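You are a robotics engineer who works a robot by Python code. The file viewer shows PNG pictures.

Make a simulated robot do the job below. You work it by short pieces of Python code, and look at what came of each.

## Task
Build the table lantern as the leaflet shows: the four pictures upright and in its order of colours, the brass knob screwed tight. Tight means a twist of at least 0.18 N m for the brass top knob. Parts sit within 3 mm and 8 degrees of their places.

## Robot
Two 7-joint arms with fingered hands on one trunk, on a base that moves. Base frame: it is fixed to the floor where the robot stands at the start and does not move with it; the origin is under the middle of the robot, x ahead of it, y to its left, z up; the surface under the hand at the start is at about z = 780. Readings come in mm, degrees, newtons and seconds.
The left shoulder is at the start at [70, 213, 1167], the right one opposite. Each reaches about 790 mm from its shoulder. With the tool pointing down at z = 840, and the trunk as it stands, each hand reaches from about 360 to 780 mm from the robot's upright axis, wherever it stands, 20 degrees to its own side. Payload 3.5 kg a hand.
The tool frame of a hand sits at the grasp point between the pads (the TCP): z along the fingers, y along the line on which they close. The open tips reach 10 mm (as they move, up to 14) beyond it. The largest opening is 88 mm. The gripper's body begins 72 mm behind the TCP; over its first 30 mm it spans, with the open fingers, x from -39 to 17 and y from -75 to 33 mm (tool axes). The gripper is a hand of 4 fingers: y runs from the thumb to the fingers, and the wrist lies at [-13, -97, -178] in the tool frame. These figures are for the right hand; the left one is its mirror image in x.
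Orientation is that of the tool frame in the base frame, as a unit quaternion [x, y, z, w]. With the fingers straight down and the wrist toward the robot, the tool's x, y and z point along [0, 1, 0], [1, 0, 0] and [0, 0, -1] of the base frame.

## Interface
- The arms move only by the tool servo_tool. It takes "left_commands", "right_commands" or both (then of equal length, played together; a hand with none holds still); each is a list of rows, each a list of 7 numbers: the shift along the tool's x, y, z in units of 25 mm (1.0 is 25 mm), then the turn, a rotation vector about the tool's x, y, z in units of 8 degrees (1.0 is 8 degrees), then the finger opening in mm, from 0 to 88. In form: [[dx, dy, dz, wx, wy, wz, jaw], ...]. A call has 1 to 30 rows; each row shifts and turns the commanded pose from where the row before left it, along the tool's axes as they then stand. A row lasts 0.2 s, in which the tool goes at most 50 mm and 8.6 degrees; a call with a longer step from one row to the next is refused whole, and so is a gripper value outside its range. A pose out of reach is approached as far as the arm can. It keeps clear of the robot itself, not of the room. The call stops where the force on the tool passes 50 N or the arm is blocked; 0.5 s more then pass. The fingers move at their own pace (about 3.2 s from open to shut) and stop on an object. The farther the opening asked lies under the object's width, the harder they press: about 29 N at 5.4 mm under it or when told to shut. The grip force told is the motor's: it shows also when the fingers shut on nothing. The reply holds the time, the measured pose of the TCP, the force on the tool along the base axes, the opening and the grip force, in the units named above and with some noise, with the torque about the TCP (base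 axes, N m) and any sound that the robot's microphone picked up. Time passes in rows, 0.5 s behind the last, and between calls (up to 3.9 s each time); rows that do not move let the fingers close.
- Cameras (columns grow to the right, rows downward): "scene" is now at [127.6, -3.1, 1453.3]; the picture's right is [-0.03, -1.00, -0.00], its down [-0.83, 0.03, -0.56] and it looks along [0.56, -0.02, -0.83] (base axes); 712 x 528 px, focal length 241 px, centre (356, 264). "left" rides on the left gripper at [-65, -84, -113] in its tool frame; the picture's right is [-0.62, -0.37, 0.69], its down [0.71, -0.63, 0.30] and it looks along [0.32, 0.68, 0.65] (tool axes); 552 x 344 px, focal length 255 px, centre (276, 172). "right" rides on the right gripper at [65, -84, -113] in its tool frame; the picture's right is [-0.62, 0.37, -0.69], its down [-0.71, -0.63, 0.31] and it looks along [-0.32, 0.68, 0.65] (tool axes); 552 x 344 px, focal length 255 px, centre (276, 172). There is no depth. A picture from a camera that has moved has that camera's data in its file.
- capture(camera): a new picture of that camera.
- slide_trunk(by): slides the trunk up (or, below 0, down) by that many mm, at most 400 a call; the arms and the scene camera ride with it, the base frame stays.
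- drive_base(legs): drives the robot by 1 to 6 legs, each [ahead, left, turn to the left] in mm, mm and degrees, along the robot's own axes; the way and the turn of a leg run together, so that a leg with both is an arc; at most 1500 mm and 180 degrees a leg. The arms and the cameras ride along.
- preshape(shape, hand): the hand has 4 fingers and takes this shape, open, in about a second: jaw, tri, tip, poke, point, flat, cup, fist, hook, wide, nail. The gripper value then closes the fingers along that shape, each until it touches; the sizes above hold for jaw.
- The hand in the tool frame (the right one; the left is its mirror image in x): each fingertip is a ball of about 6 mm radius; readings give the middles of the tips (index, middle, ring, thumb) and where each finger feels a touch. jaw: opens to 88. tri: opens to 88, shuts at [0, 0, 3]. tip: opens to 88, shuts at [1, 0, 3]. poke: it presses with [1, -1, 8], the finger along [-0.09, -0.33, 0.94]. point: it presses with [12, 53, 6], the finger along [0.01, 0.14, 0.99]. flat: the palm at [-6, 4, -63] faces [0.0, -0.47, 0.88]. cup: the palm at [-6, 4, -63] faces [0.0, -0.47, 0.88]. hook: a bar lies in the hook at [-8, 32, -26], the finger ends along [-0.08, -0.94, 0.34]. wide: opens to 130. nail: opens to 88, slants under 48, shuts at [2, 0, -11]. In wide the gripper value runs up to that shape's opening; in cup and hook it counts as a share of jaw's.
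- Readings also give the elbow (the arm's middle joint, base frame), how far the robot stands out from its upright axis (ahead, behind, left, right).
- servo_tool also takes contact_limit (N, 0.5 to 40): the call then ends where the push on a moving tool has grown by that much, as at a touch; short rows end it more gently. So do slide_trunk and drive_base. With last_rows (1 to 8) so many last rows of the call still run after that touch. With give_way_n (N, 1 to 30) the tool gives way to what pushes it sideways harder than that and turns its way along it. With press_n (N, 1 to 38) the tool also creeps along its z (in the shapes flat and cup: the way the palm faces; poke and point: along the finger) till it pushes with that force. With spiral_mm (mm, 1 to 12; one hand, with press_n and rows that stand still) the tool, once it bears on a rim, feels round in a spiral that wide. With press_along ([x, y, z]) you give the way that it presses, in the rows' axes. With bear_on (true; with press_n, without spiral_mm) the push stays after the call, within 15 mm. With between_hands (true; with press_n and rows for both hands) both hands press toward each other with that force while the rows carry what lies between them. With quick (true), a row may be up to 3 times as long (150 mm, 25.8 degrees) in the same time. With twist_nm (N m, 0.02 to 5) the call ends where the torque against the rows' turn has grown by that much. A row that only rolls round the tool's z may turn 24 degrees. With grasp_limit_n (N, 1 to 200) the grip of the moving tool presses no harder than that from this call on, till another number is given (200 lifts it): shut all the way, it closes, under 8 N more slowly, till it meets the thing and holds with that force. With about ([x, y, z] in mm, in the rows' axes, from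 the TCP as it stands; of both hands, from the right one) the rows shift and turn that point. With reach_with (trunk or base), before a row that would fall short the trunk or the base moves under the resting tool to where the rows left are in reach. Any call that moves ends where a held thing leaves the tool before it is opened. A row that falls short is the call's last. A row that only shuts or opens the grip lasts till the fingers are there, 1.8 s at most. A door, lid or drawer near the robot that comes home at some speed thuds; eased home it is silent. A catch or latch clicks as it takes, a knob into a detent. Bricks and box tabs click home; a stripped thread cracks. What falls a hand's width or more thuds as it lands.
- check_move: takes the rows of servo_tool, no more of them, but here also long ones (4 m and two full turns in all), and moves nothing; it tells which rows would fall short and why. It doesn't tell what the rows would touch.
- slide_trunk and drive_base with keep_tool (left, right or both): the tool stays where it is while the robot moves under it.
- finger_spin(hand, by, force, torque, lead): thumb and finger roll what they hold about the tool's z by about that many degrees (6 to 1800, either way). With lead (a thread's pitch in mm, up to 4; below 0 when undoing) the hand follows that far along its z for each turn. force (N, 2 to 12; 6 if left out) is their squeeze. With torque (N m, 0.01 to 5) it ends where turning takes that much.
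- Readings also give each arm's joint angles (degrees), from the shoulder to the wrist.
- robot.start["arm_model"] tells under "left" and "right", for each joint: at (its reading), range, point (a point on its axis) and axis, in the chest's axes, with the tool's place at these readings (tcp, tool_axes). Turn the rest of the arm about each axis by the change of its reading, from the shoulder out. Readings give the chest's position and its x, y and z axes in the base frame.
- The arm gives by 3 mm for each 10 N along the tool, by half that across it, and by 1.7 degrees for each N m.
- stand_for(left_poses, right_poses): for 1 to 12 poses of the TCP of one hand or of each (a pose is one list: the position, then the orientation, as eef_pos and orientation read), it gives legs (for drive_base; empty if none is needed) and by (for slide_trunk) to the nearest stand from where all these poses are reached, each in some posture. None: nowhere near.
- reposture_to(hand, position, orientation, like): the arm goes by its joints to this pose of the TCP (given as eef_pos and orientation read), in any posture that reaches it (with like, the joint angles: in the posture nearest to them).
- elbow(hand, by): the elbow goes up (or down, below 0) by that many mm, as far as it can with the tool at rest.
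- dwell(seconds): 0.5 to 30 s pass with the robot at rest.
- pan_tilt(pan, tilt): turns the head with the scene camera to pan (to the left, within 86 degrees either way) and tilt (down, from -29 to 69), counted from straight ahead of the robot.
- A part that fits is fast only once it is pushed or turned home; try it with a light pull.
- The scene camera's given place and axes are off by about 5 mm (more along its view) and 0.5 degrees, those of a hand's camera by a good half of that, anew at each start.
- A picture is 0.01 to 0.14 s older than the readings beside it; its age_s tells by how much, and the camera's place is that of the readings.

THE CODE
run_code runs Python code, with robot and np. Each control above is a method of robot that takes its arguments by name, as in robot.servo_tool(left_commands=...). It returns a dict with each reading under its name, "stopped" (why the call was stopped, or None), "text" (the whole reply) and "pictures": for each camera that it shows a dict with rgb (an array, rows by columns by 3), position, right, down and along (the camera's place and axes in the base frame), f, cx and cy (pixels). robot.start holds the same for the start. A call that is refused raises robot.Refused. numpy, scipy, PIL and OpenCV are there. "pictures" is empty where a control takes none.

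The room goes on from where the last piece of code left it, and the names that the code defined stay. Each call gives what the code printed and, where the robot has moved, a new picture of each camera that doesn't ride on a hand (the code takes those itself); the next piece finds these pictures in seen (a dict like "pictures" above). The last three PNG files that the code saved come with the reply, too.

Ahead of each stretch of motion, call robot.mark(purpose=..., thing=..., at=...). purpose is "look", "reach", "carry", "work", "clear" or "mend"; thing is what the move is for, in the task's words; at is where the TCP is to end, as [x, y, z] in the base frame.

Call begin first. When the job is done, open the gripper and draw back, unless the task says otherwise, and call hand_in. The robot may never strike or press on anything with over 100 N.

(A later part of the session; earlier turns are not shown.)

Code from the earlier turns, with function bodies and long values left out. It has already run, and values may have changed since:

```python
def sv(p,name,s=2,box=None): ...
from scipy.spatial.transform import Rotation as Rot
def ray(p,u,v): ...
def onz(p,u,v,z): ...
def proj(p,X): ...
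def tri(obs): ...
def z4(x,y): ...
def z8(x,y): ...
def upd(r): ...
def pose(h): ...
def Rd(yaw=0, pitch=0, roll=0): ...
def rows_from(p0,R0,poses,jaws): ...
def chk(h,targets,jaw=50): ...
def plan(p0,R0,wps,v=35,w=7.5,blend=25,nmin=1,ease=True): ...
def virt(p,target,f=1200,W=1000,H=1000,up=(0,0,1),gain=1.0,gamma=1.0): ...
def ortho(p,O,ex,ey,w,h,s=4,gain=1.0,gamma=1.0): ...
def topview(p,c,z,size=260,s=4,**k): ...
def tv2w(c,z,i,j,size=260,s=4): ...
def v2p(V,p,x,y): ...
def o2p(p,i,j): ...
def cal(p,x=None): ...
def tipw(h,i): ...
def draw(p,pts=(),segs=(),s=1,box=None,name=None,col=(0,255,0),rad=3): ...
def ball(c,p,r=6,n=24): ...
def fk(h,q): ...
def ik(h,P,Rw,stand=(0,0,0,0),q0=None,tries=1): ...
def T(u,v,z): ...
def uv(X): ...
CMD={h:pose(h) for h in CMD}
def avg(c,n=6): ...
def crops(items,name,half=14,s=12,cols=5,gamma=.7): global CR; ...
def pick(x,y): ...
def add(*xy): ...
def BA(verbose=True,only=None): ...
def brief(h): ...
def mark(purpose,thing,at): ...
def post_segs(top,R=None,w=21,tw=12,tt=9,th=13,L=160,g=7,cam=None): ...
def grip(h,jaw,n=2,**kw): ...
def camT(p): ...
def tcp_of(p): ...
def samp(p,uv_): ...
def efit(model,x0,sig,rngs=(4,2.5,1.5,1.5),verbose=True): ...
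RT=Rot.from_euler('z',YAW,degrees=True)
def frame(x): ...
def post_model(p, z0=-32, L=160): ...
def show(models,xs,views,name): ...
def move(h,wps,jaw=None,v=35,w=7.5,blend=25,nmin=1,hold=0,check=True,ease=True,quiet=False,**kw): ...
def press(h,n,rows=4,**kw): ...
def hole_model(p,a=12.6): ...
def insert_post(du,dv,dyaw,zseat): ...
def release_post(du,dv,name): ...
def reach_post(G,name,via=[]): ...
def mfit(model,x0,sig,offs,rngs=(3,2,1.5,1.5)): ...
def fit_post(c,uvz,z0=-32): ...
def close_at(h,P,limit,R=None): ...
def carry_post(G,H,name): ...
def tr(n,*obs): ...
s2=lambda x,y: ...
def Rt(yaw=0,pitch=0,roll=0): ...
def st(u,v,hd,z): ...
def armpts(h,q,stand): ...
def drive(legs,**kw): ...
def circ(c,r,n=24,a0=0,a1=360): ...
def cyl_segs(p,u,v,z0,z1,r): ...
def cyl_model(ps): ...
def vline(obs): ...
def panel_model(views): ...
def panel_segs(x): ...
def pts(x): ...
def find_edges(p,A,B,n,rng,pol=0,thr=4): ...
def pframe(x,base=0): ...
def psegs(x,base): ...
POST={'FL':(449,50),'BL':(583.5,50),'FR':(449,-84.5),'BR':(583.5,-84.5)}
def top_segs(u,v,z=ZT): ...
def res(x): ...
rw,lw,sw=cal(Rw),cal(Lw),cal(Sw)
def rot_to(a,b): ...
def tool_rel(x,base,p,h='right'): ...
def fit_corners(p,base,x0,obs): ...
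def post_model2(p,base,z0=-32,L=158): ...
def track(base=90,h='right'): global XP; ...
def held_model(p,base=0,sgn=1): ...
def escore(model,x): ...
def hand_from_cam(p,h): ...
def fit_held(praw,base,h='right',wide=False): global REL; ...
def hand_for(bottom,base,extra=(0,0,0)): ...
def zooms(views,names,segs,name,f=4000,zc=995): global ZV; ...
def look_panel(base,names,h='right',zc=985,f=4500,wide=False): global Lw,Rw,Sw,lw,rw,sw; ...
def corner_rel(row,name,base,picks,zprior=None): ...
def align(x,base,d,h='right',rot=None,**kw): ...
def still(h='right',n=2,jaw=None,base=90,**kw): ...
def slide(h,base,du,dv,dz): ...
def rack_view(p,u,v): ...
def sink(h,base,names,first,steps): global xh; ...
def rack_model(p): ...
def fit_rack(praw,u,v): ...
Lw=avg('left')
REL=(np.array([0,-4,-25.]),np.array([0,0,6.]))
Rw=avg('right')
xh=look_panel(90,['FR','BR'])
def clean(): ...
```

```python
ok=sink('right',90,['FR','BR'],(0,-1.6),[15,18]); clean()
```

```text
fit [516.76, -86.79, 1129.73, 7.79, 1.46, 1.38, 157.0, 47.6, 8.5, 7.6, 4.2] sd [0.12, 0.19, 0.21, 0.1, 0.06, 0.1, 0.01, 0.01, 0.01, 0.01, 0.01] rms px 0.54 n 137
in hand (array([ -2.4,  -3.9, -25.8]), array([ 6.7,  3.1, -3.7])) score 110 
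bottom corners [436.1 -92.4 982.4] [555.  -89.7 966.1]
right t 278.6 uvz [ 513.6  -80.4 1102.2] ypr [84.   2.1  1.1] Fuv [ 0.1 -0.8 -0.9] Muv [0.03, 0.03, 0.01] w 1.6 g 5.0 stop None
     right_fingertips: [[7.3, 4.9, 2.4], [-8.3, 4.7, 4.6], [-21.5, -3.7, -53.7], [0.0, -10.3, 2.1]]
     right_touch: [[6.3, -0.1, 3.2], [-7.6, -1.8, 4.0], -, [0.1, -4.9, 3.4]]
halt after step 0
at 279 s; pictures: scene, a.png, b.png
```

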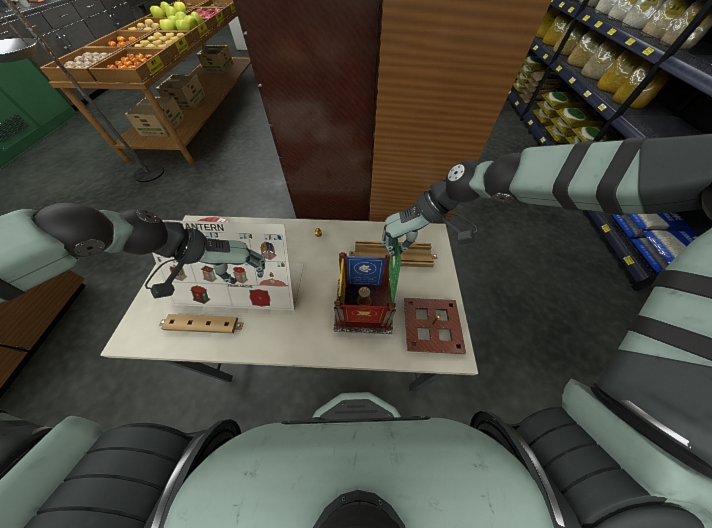

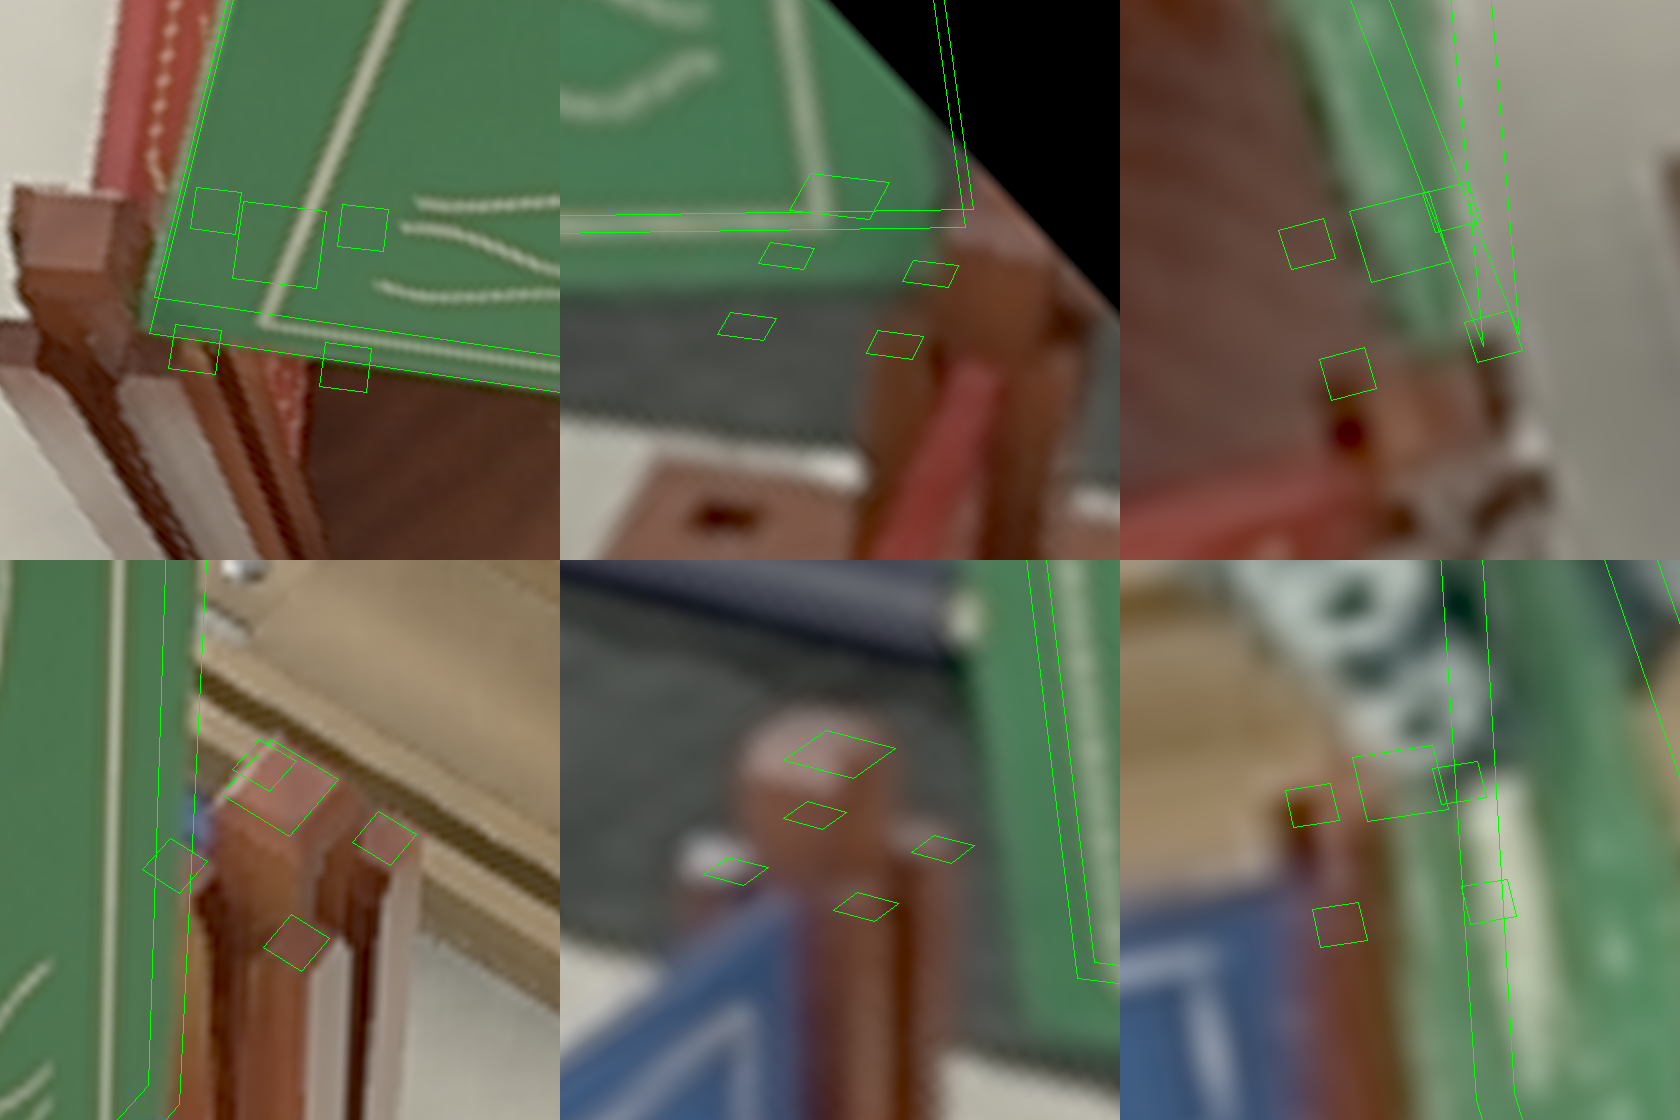

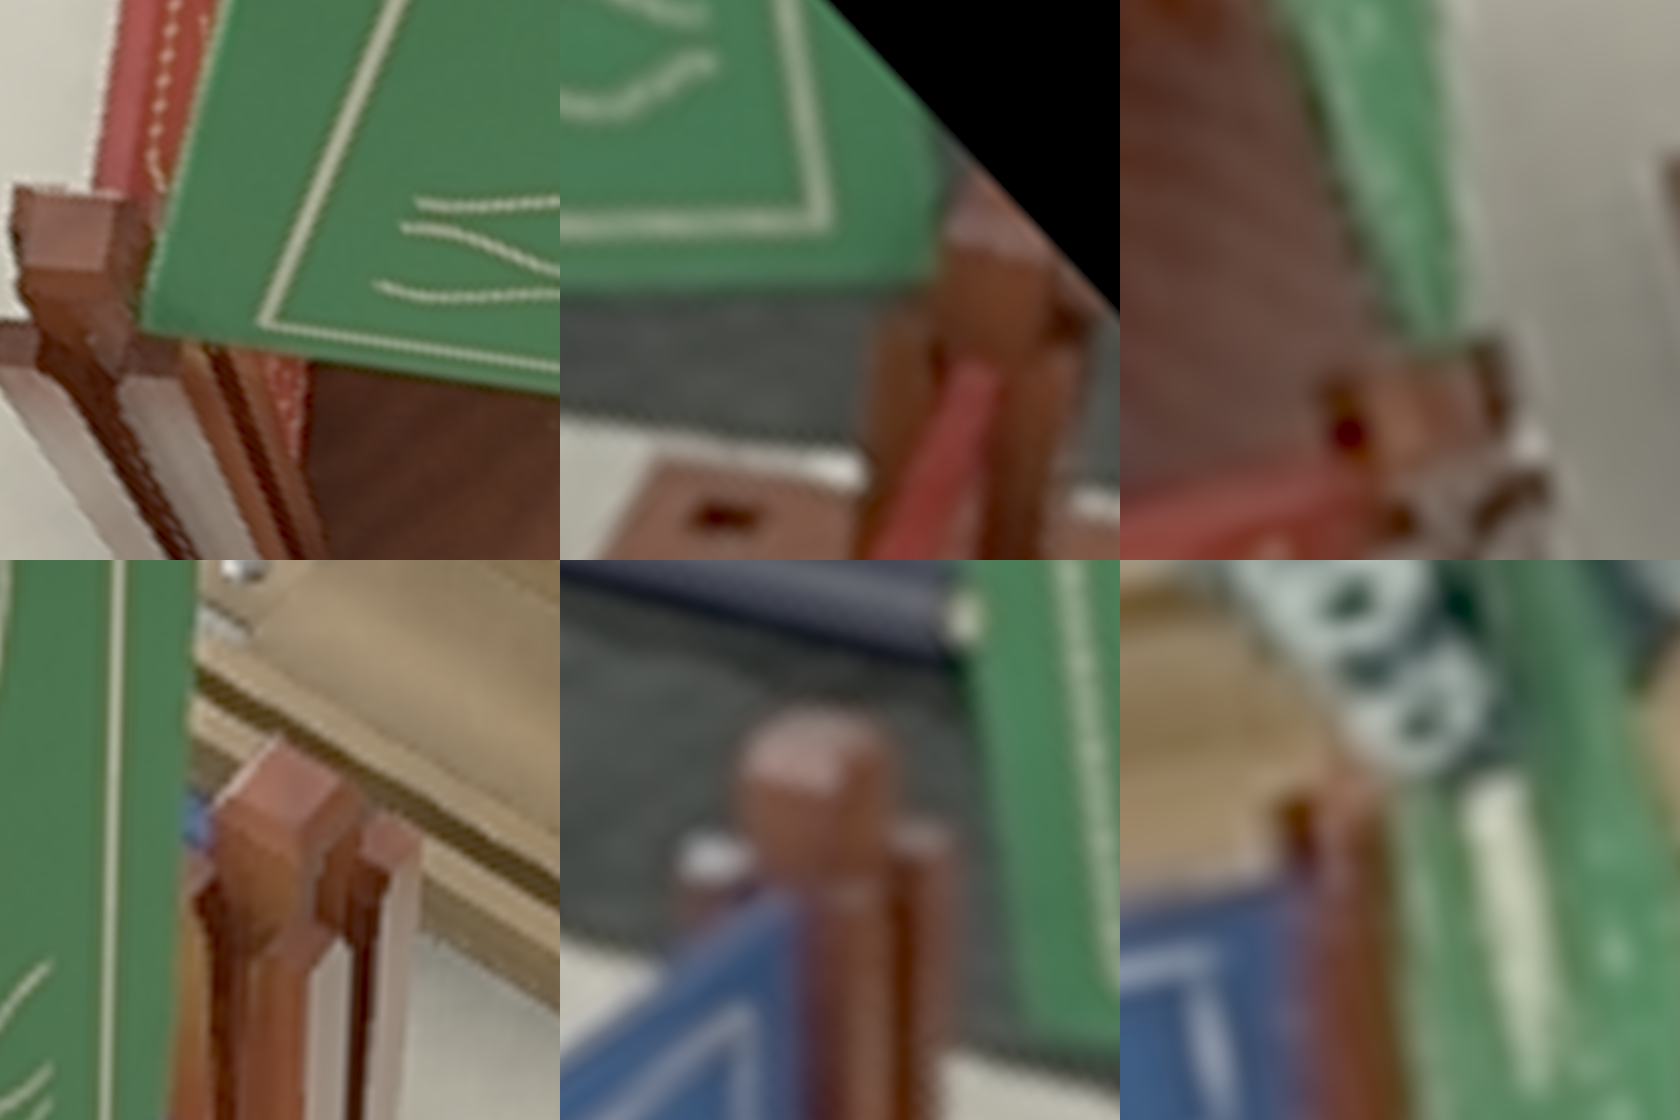

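```python
sv(Lw,'a.png',4,(230,0,430,200)); sv(Rw,'b.png',2.5)
draw(virt(sw,T(516,-17,930),f=2600,W=1000,H=1000,gamma=.7),segs=sum([top_segs(*POST[k]) for k in POST],[]),name='c.png');
```

```text
at 279 s; pictures: a.png, b.png, c.png
```

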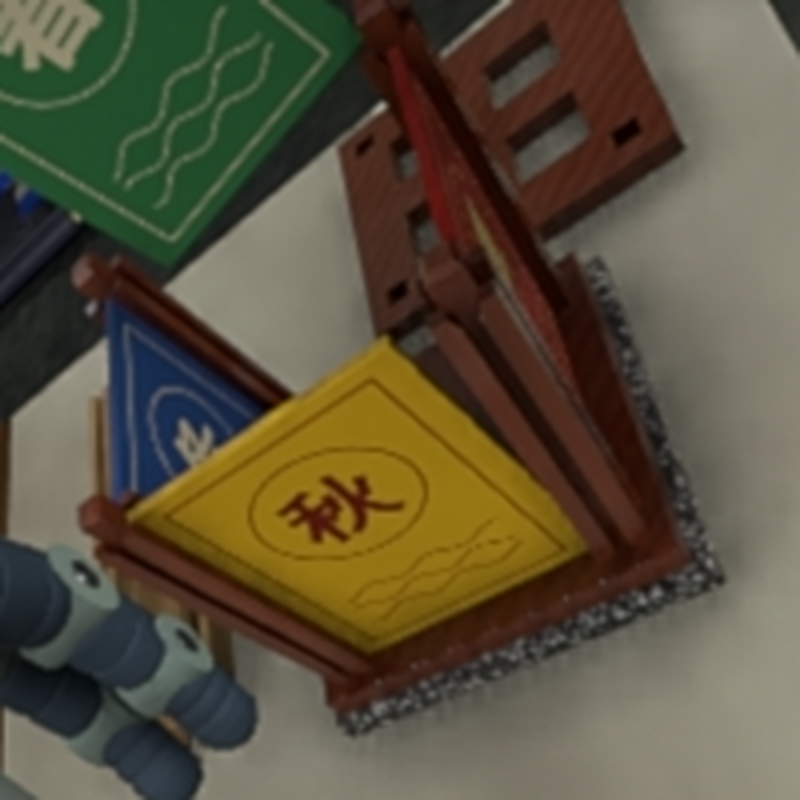

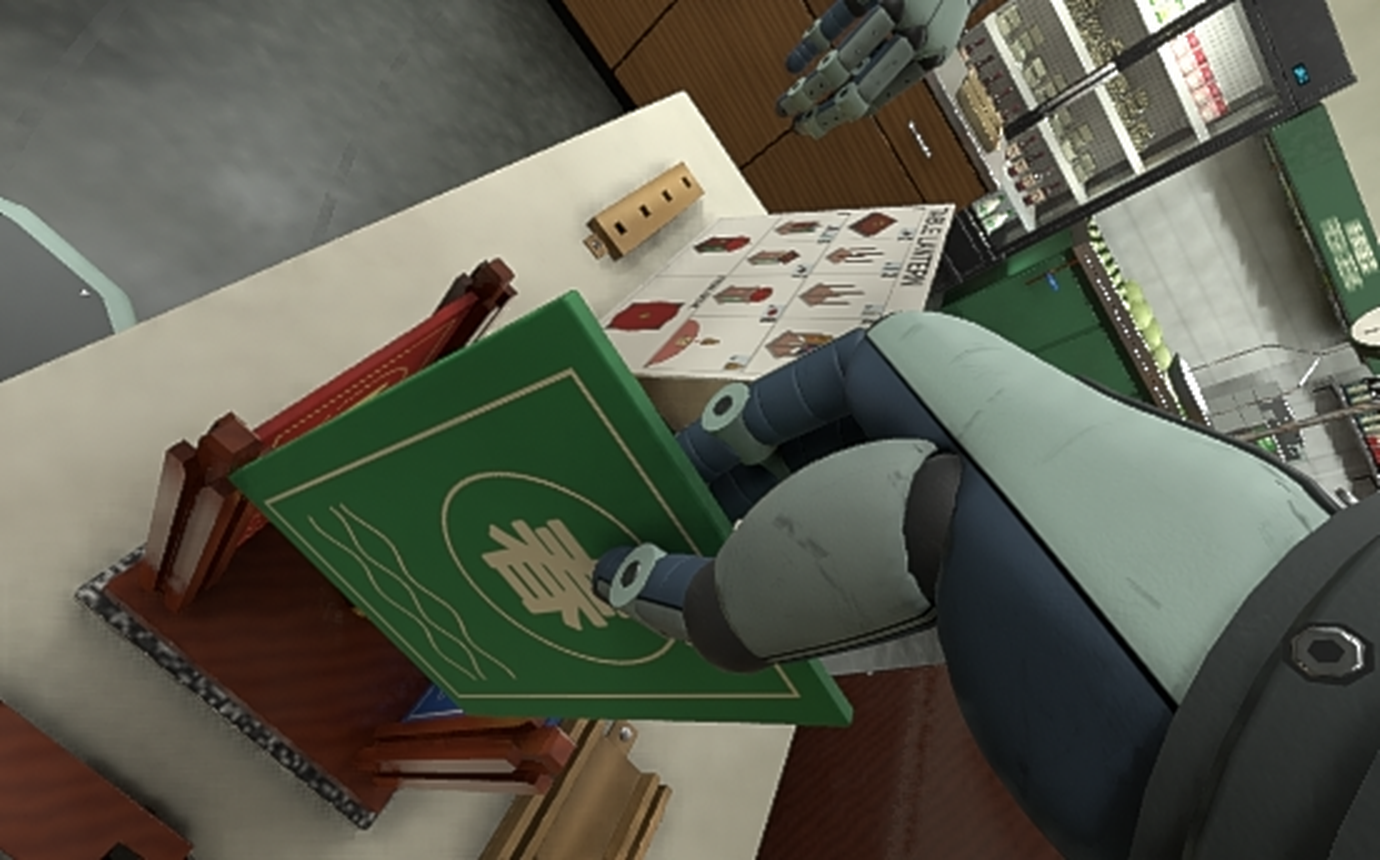

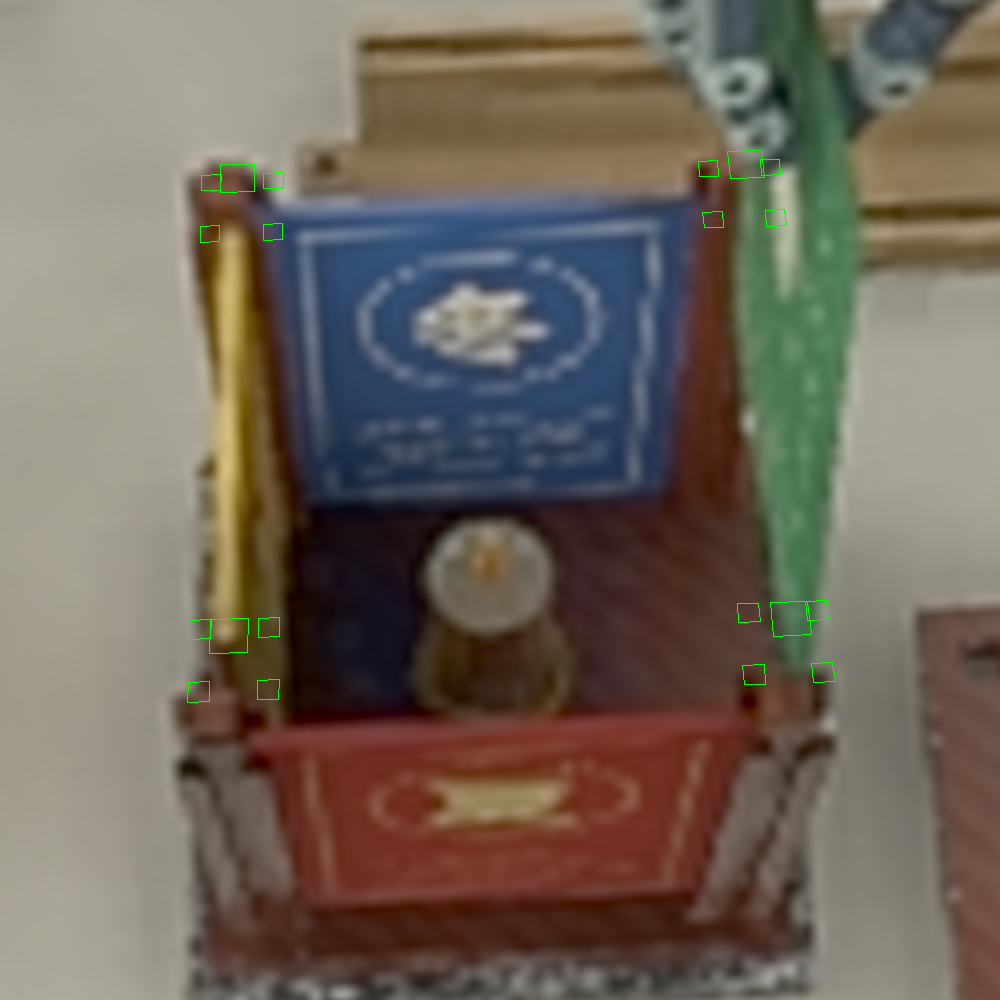

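```python
mark('mend','green picture and front posts',T(500,-80,1110))
def about_corner(x,base,side,d,rot,h='right'):
    f,R=pframe(x,base); Rb=RT*Rot.from_euler('z',base,degrees=True)
    dR=Rb*Rot.from_rotvec(-np.radians(rot))*Rb.inv()
    P0,Q=CMD[h]; lever=Q.apply(REL[0])+R.apply([0,60*side,-x[6]])
    return (P0+lever+T(*d)-dR.apply(lever),dR*Q)
w1=about_corner(xh,90,1,(12,1.5,-0.6),(7.8,1.0,0.5)); w2=about_corner(xh,90,1,(18,2.5,-1.0),(8.0,1.4,0.8))
print(uv(w1[0]),uv(w2[0]))
r=move('right',[w1,w2],v=2.5,w=1.2,blend=1,contact_limit=2)
xh=look_panel(90,['FR','BR'],zc=977); clean()
draw(virt(sw,T(516,-17,930),f=2600,W=1000,H=1000,gamma=.7),segs=sum([top_segs(*POST[k]) for k in POST],[]),name='c.png');
```

```text
[ 507.2  -84.8 1113.4] [ 512.8  -85.  1113.2]
right t 281.1 uvz [ 514.   -82.3 1113.3] ypr [83.7  2.9 -6.6] Fuv [ 0.3 -0.6 -0.5] Muv [0.01, 0.02, 0.02] w 0.5 g 5.3 stop None
     right_fingertips: [[7.1, 3.9, 2.9], [-7.5, 2.8, 3.5], [-21.5, -3.7, -53.7], [0.0, -10.3, 2.1]]
     right_touch: [[6.8, 0.4, 2.6], [-6.1, -2.0, 4.5], -, [0.5, -5.8, 3.2]]
fit [512.63, -90.36, 1138.14, -1.29, 0.79, 1.05, 157.0, 47.6, 8.5, 7.6, 4.2] sd [0.09, 0.17, 0.19, 0.06, 0.05, 0.09, 0.01, 0.01, 0.01, 0.01, 0.01] rms px 0.24 n 143
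in hand (array([ -1.8,  -4.3, -25.9]), array([ 5.3,  4. , -3.3])) score 131 
bottom corners [456.2 -93.6 979.9] [576.1 -91.4 982.5]
at 281 s; pictures: scene, a.png, b.png, c.png
```

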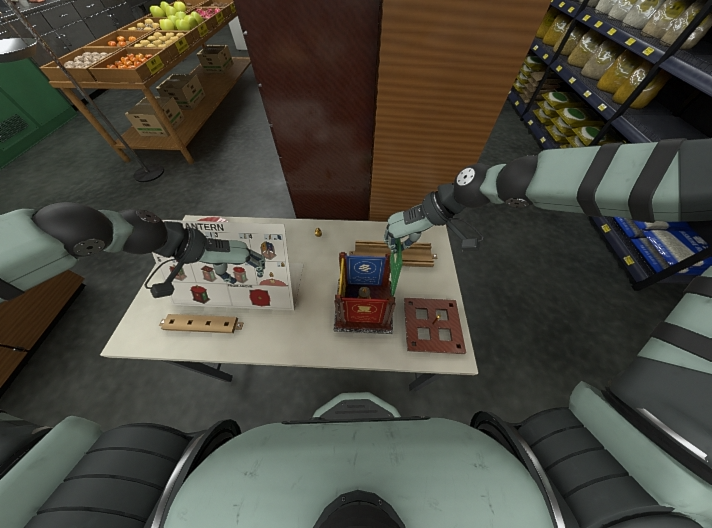

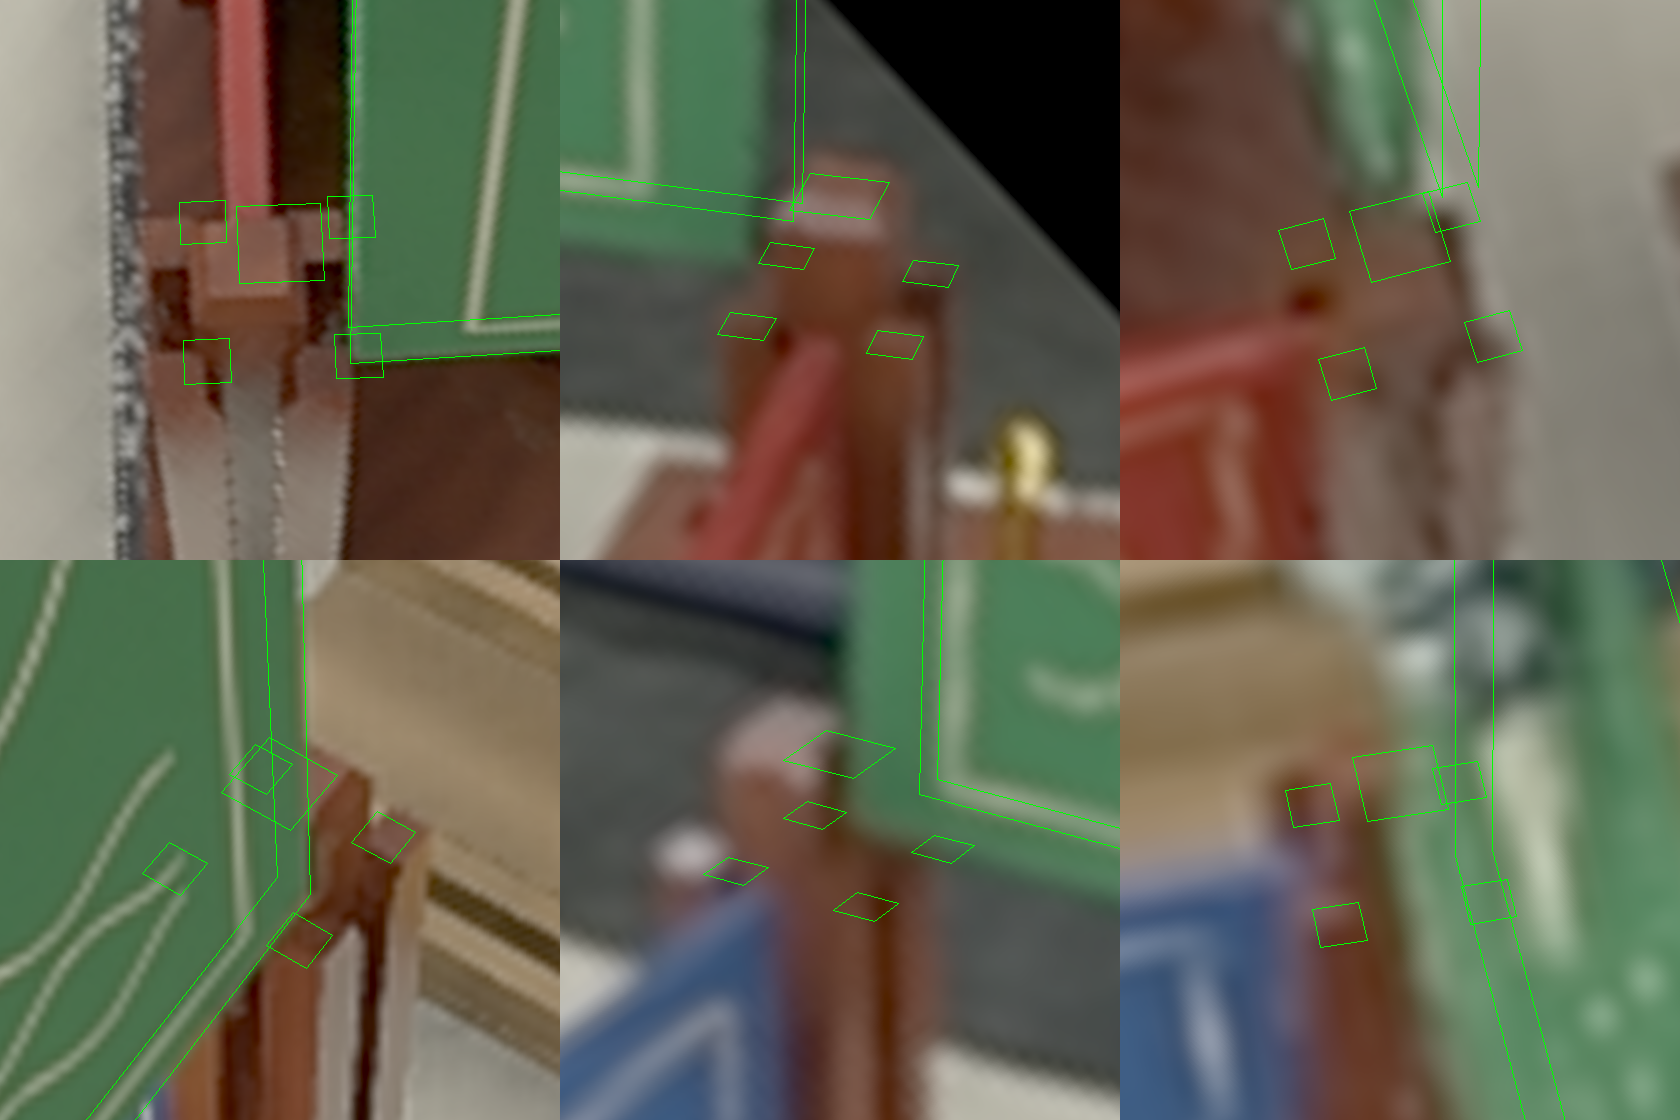

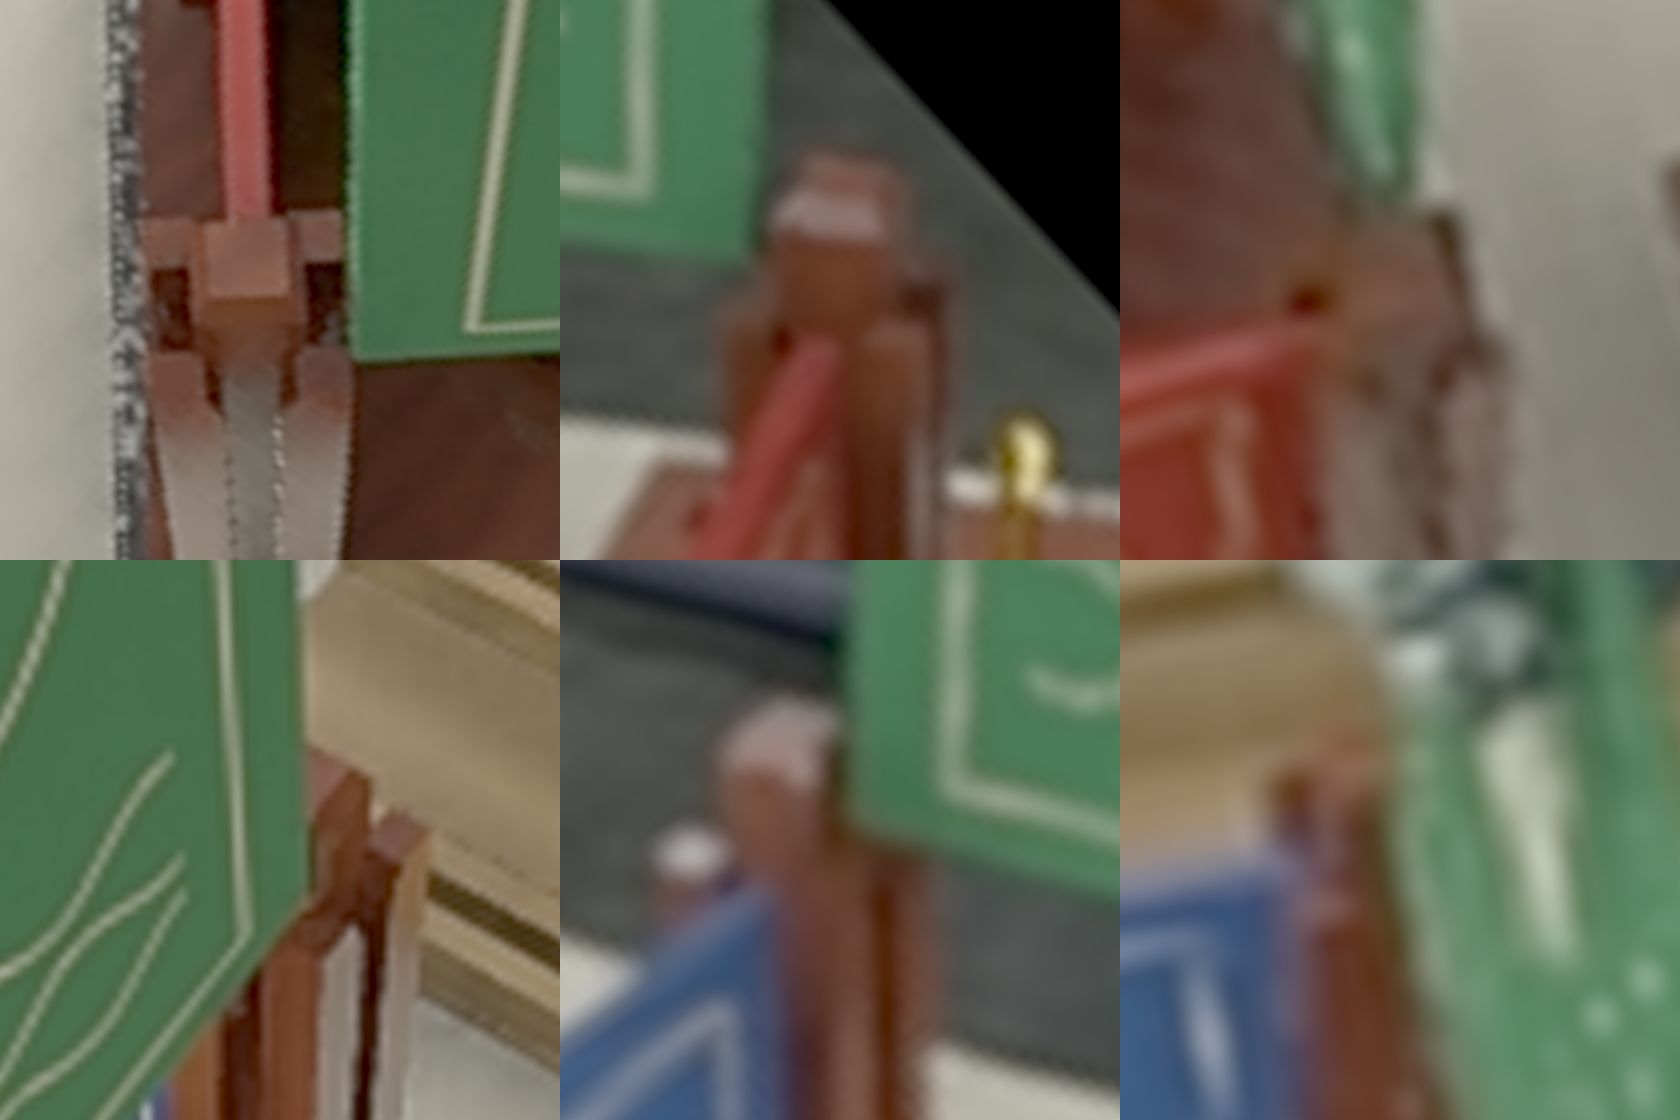

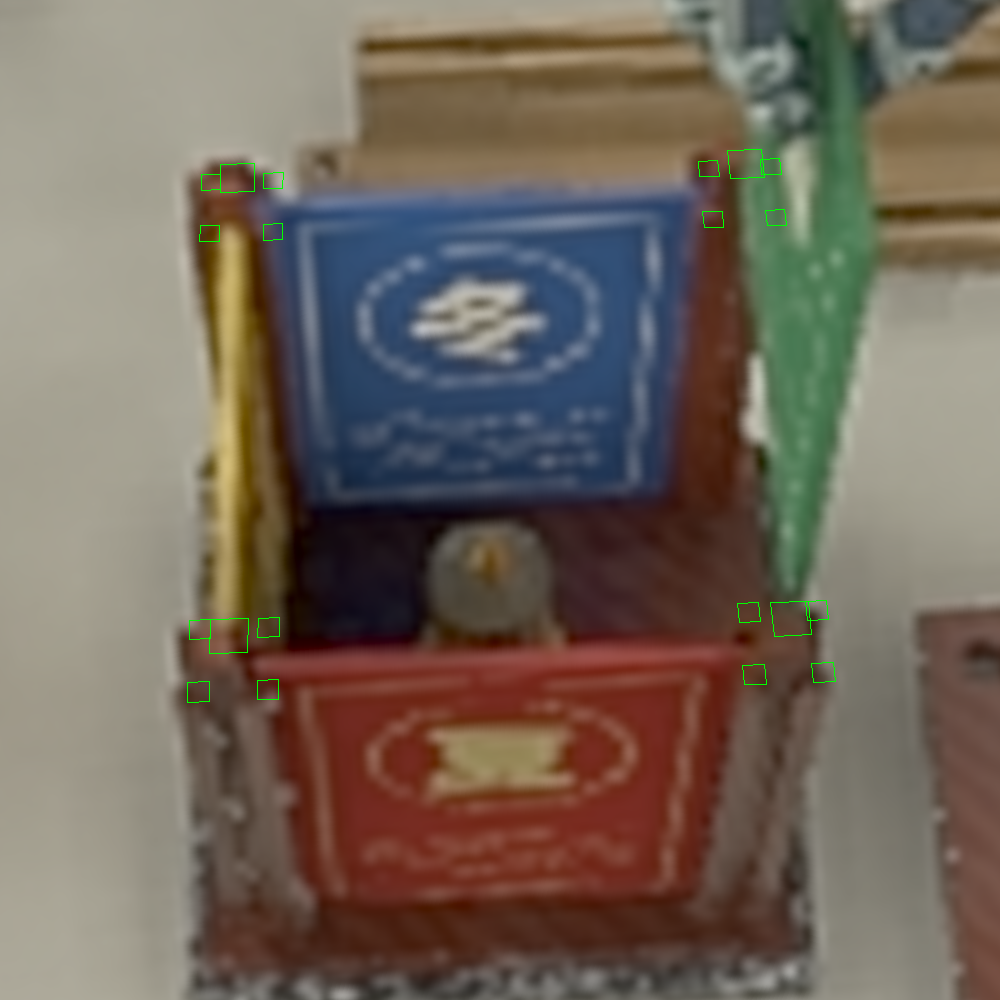

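```python
a=corner_rel(0,'FR',90,[(0,(-33,16),(351,363),-1,'xy',3),(1,(3,-15),(755,265),1,'xy',5),(2,(-10,10),(1392,230),0,'x',8)])
b=corner_rel(1,'BR',90,[(0,(15,2),(311,893),-1,'xy',4),(1,(-42,-22),(850,820),1,'xy',5),(2,(-12,-20),(1398,860),1,'x',8)])
sv(Lw,'a.png',4,(230,0,430,200));
```

```text
FR corner - tenon top (u,v,z) [ 11.3  -4.9 -13.7] [-0.1 -0.4 -0.5  0.3  1.6 -0. ]
BR corner - tenon top (u,v,z) [-5.4 -3.4 -9.8] [-0.6  0.3 -0.9 -0.3  1.3 -0. ]
at 281 s; pictures: a.png
```

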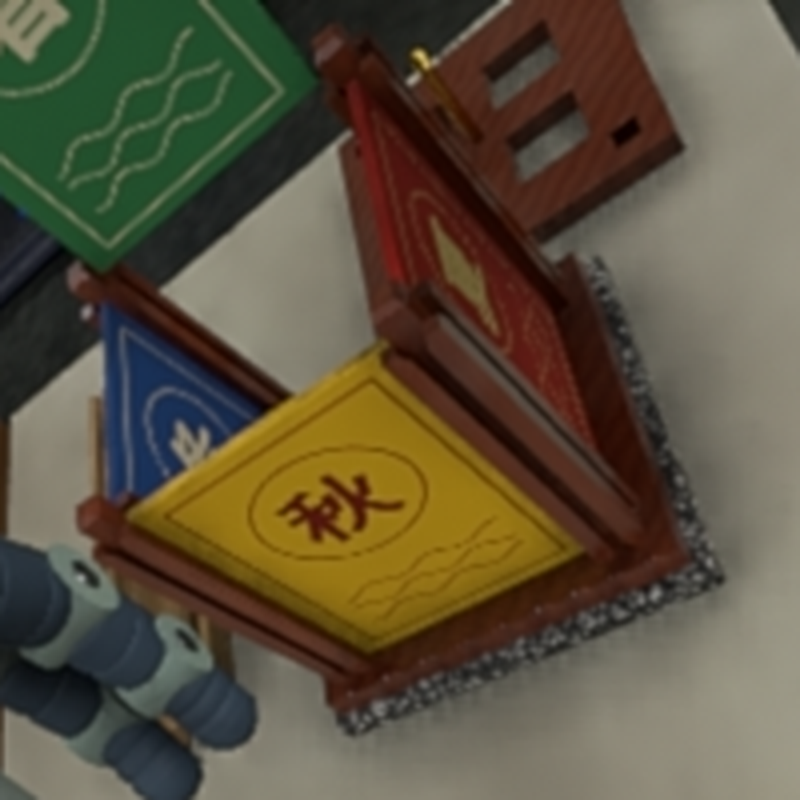

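```python
w1=about_corner(xh,90,0,(-0.3,1.5,3.0),(-1.4,0.6,0.7)); w2=about_corner(xh,90,0,(-4.1,4.0,2.5),(-1.4,0.6,0.7))
r=move('right',[w1,w2],v=2.5,w=1.2,blend=1,contact_limit=2)
xh=look_panel(90,['FR','BR'],zc=977); clean()
```

```text
right t 282.3 uvz [ 514.2  -79.2 1116. ] ypr [82.8  3.6 -5.5] Fuv [-0.8 -0.4 -1.1] Muv [0.01, 0.03, -0.03] w 0.5 g 4.8 stop None
     right_fingertips: [[7.1, 3.9, 2.9], [-7.5, 2.8, 3.5], [-21.5, -3.7, -53.7], [0.0, -10.3, 2.1]]
     right_touch: [[7.5, 0.2, 3.0], [-6.8, -1.0, 3.9], -, [-0.5, -5.9, 2.6]]
fit [511.98, -85.97, 1140.67, -0.96, 1.1, 0.23, 157.0, 47.6, 8.5, 7.6, 4.2] sd [0.08, 0.17, 0.18, 0.06, 0.05, 0.1, 0.01, 0.01, 0.01, 0.01, 0.01] rms px 0.29 n 143
in hand (array([ -1.5,  -3.9, -25.9]), array([ 4.7,  4.9, -3.3])) score 129 
bottom corners [454.6 -89.2 982.7] [574.6 -88.7 984.7]
at 282 s; pictures: scene, a.png, b.png
```

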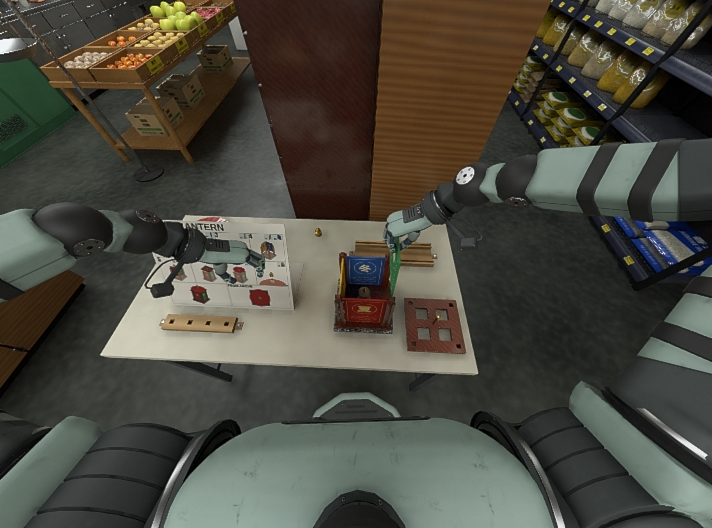

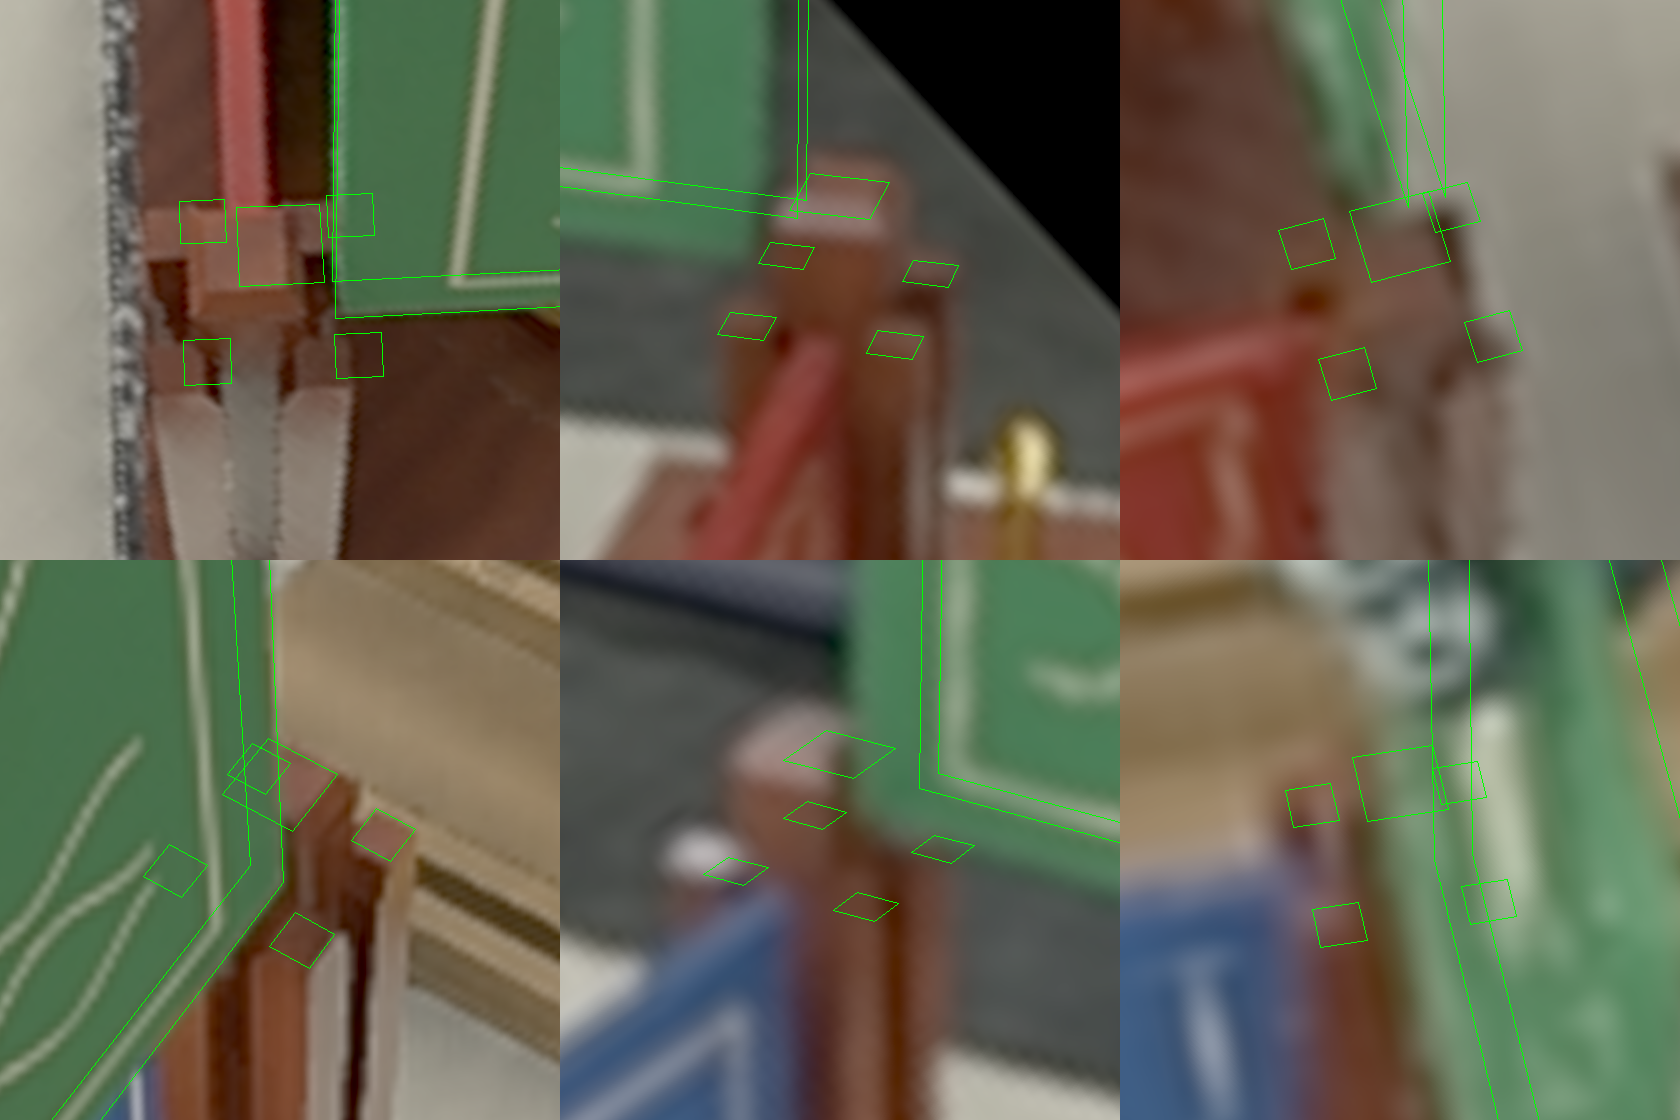

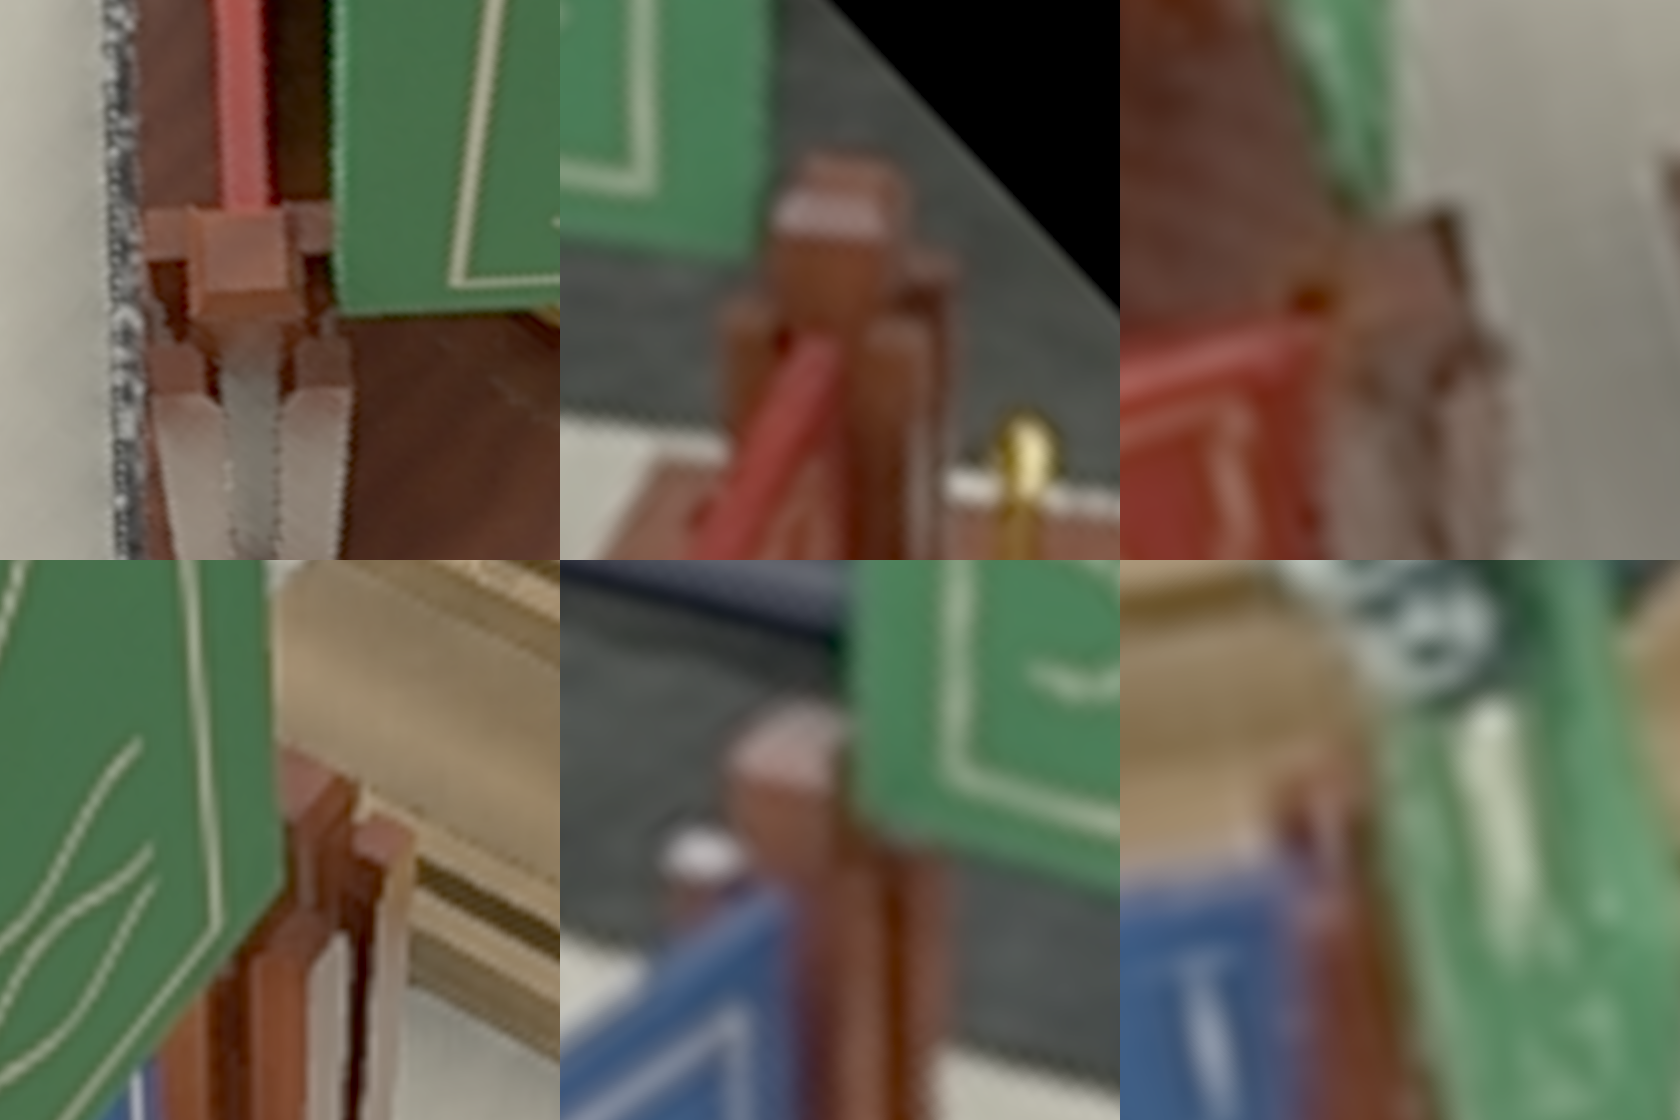

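```python
a=corner_rel(0,'FR',90,[(0,(-34,6),(336,318),-1,'xy',3),(1,(3,-15),(760,262),1,'xy',5),(2,(-15,10),(1368,230),0,'x',8)])
b=corner_rel(1,'BR',90,[(0,(0,0),(284,882),-1,'xy',4),(1,(-32,-18),(856,816),1,'xy',5),(2,(-18,-15),(1380,860),1,'x',8)])
```

```text
FR corner - tenon top (u,v,z) [  9.8  -1.7 -11.4] [-0.2 -0.2 -0.5  0.1  1.  -0. ]
BR corner - tenon top (u,v,z) [-5.9 -2.  -8.2] [-0.5  0.  -0.6 -0.   1.4 -0. ]
at 282 s; pictures: none, as the robot has not moved
```

```python
r=align(xh,90,(-3.0,2.3,-0.5),rot=(-1.2,0.6,0),v=3,contact_limit=1.5)
xh=look_panel(90,['FR','BR'],zc=977); clean()
```

```text
right t 283.0 uvz [ 513.5  -78.7 1115.3] ypr [82.8  4.4 -4.4] Fuv [-0.1  0.7 -0.7] Muv [-0.02, -0.02, 0.0] w 0.5 g 4.7 stop None
     right_fingertips: [[7.1, 3.9, 2.9], [-7.5, 2.8, 3.5], [-21.5, -3.7, -53.7], [0.0, -10.3, 2.1]]
     right_touch: [[7.1, 0.4, 3.0], [-6.4, -0.9, 3.6], -, [-0.3, -6.0, 3.0]]
fit [511.5, -85.33, 1139.67, -0.53, 0.06, 0.33, 157.0, 47.6, 8.5, 7.6, 4.2] sd [0.08, 0.16, 0.18, 0.06, 0.05, 0.09, 0.01, 0.01, 0.01, 0.01, 0.01] rms px 0.22 n 143
in hand (array([ -1.,  -4., -26.]), array([ 3.7,  4.7, -3.2])) score 132 
bottom corners [452.9 -85.8 982.1] [572.9 -85.2 983.2]
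at 283 s; pictures: scene, a.png, b.png
```

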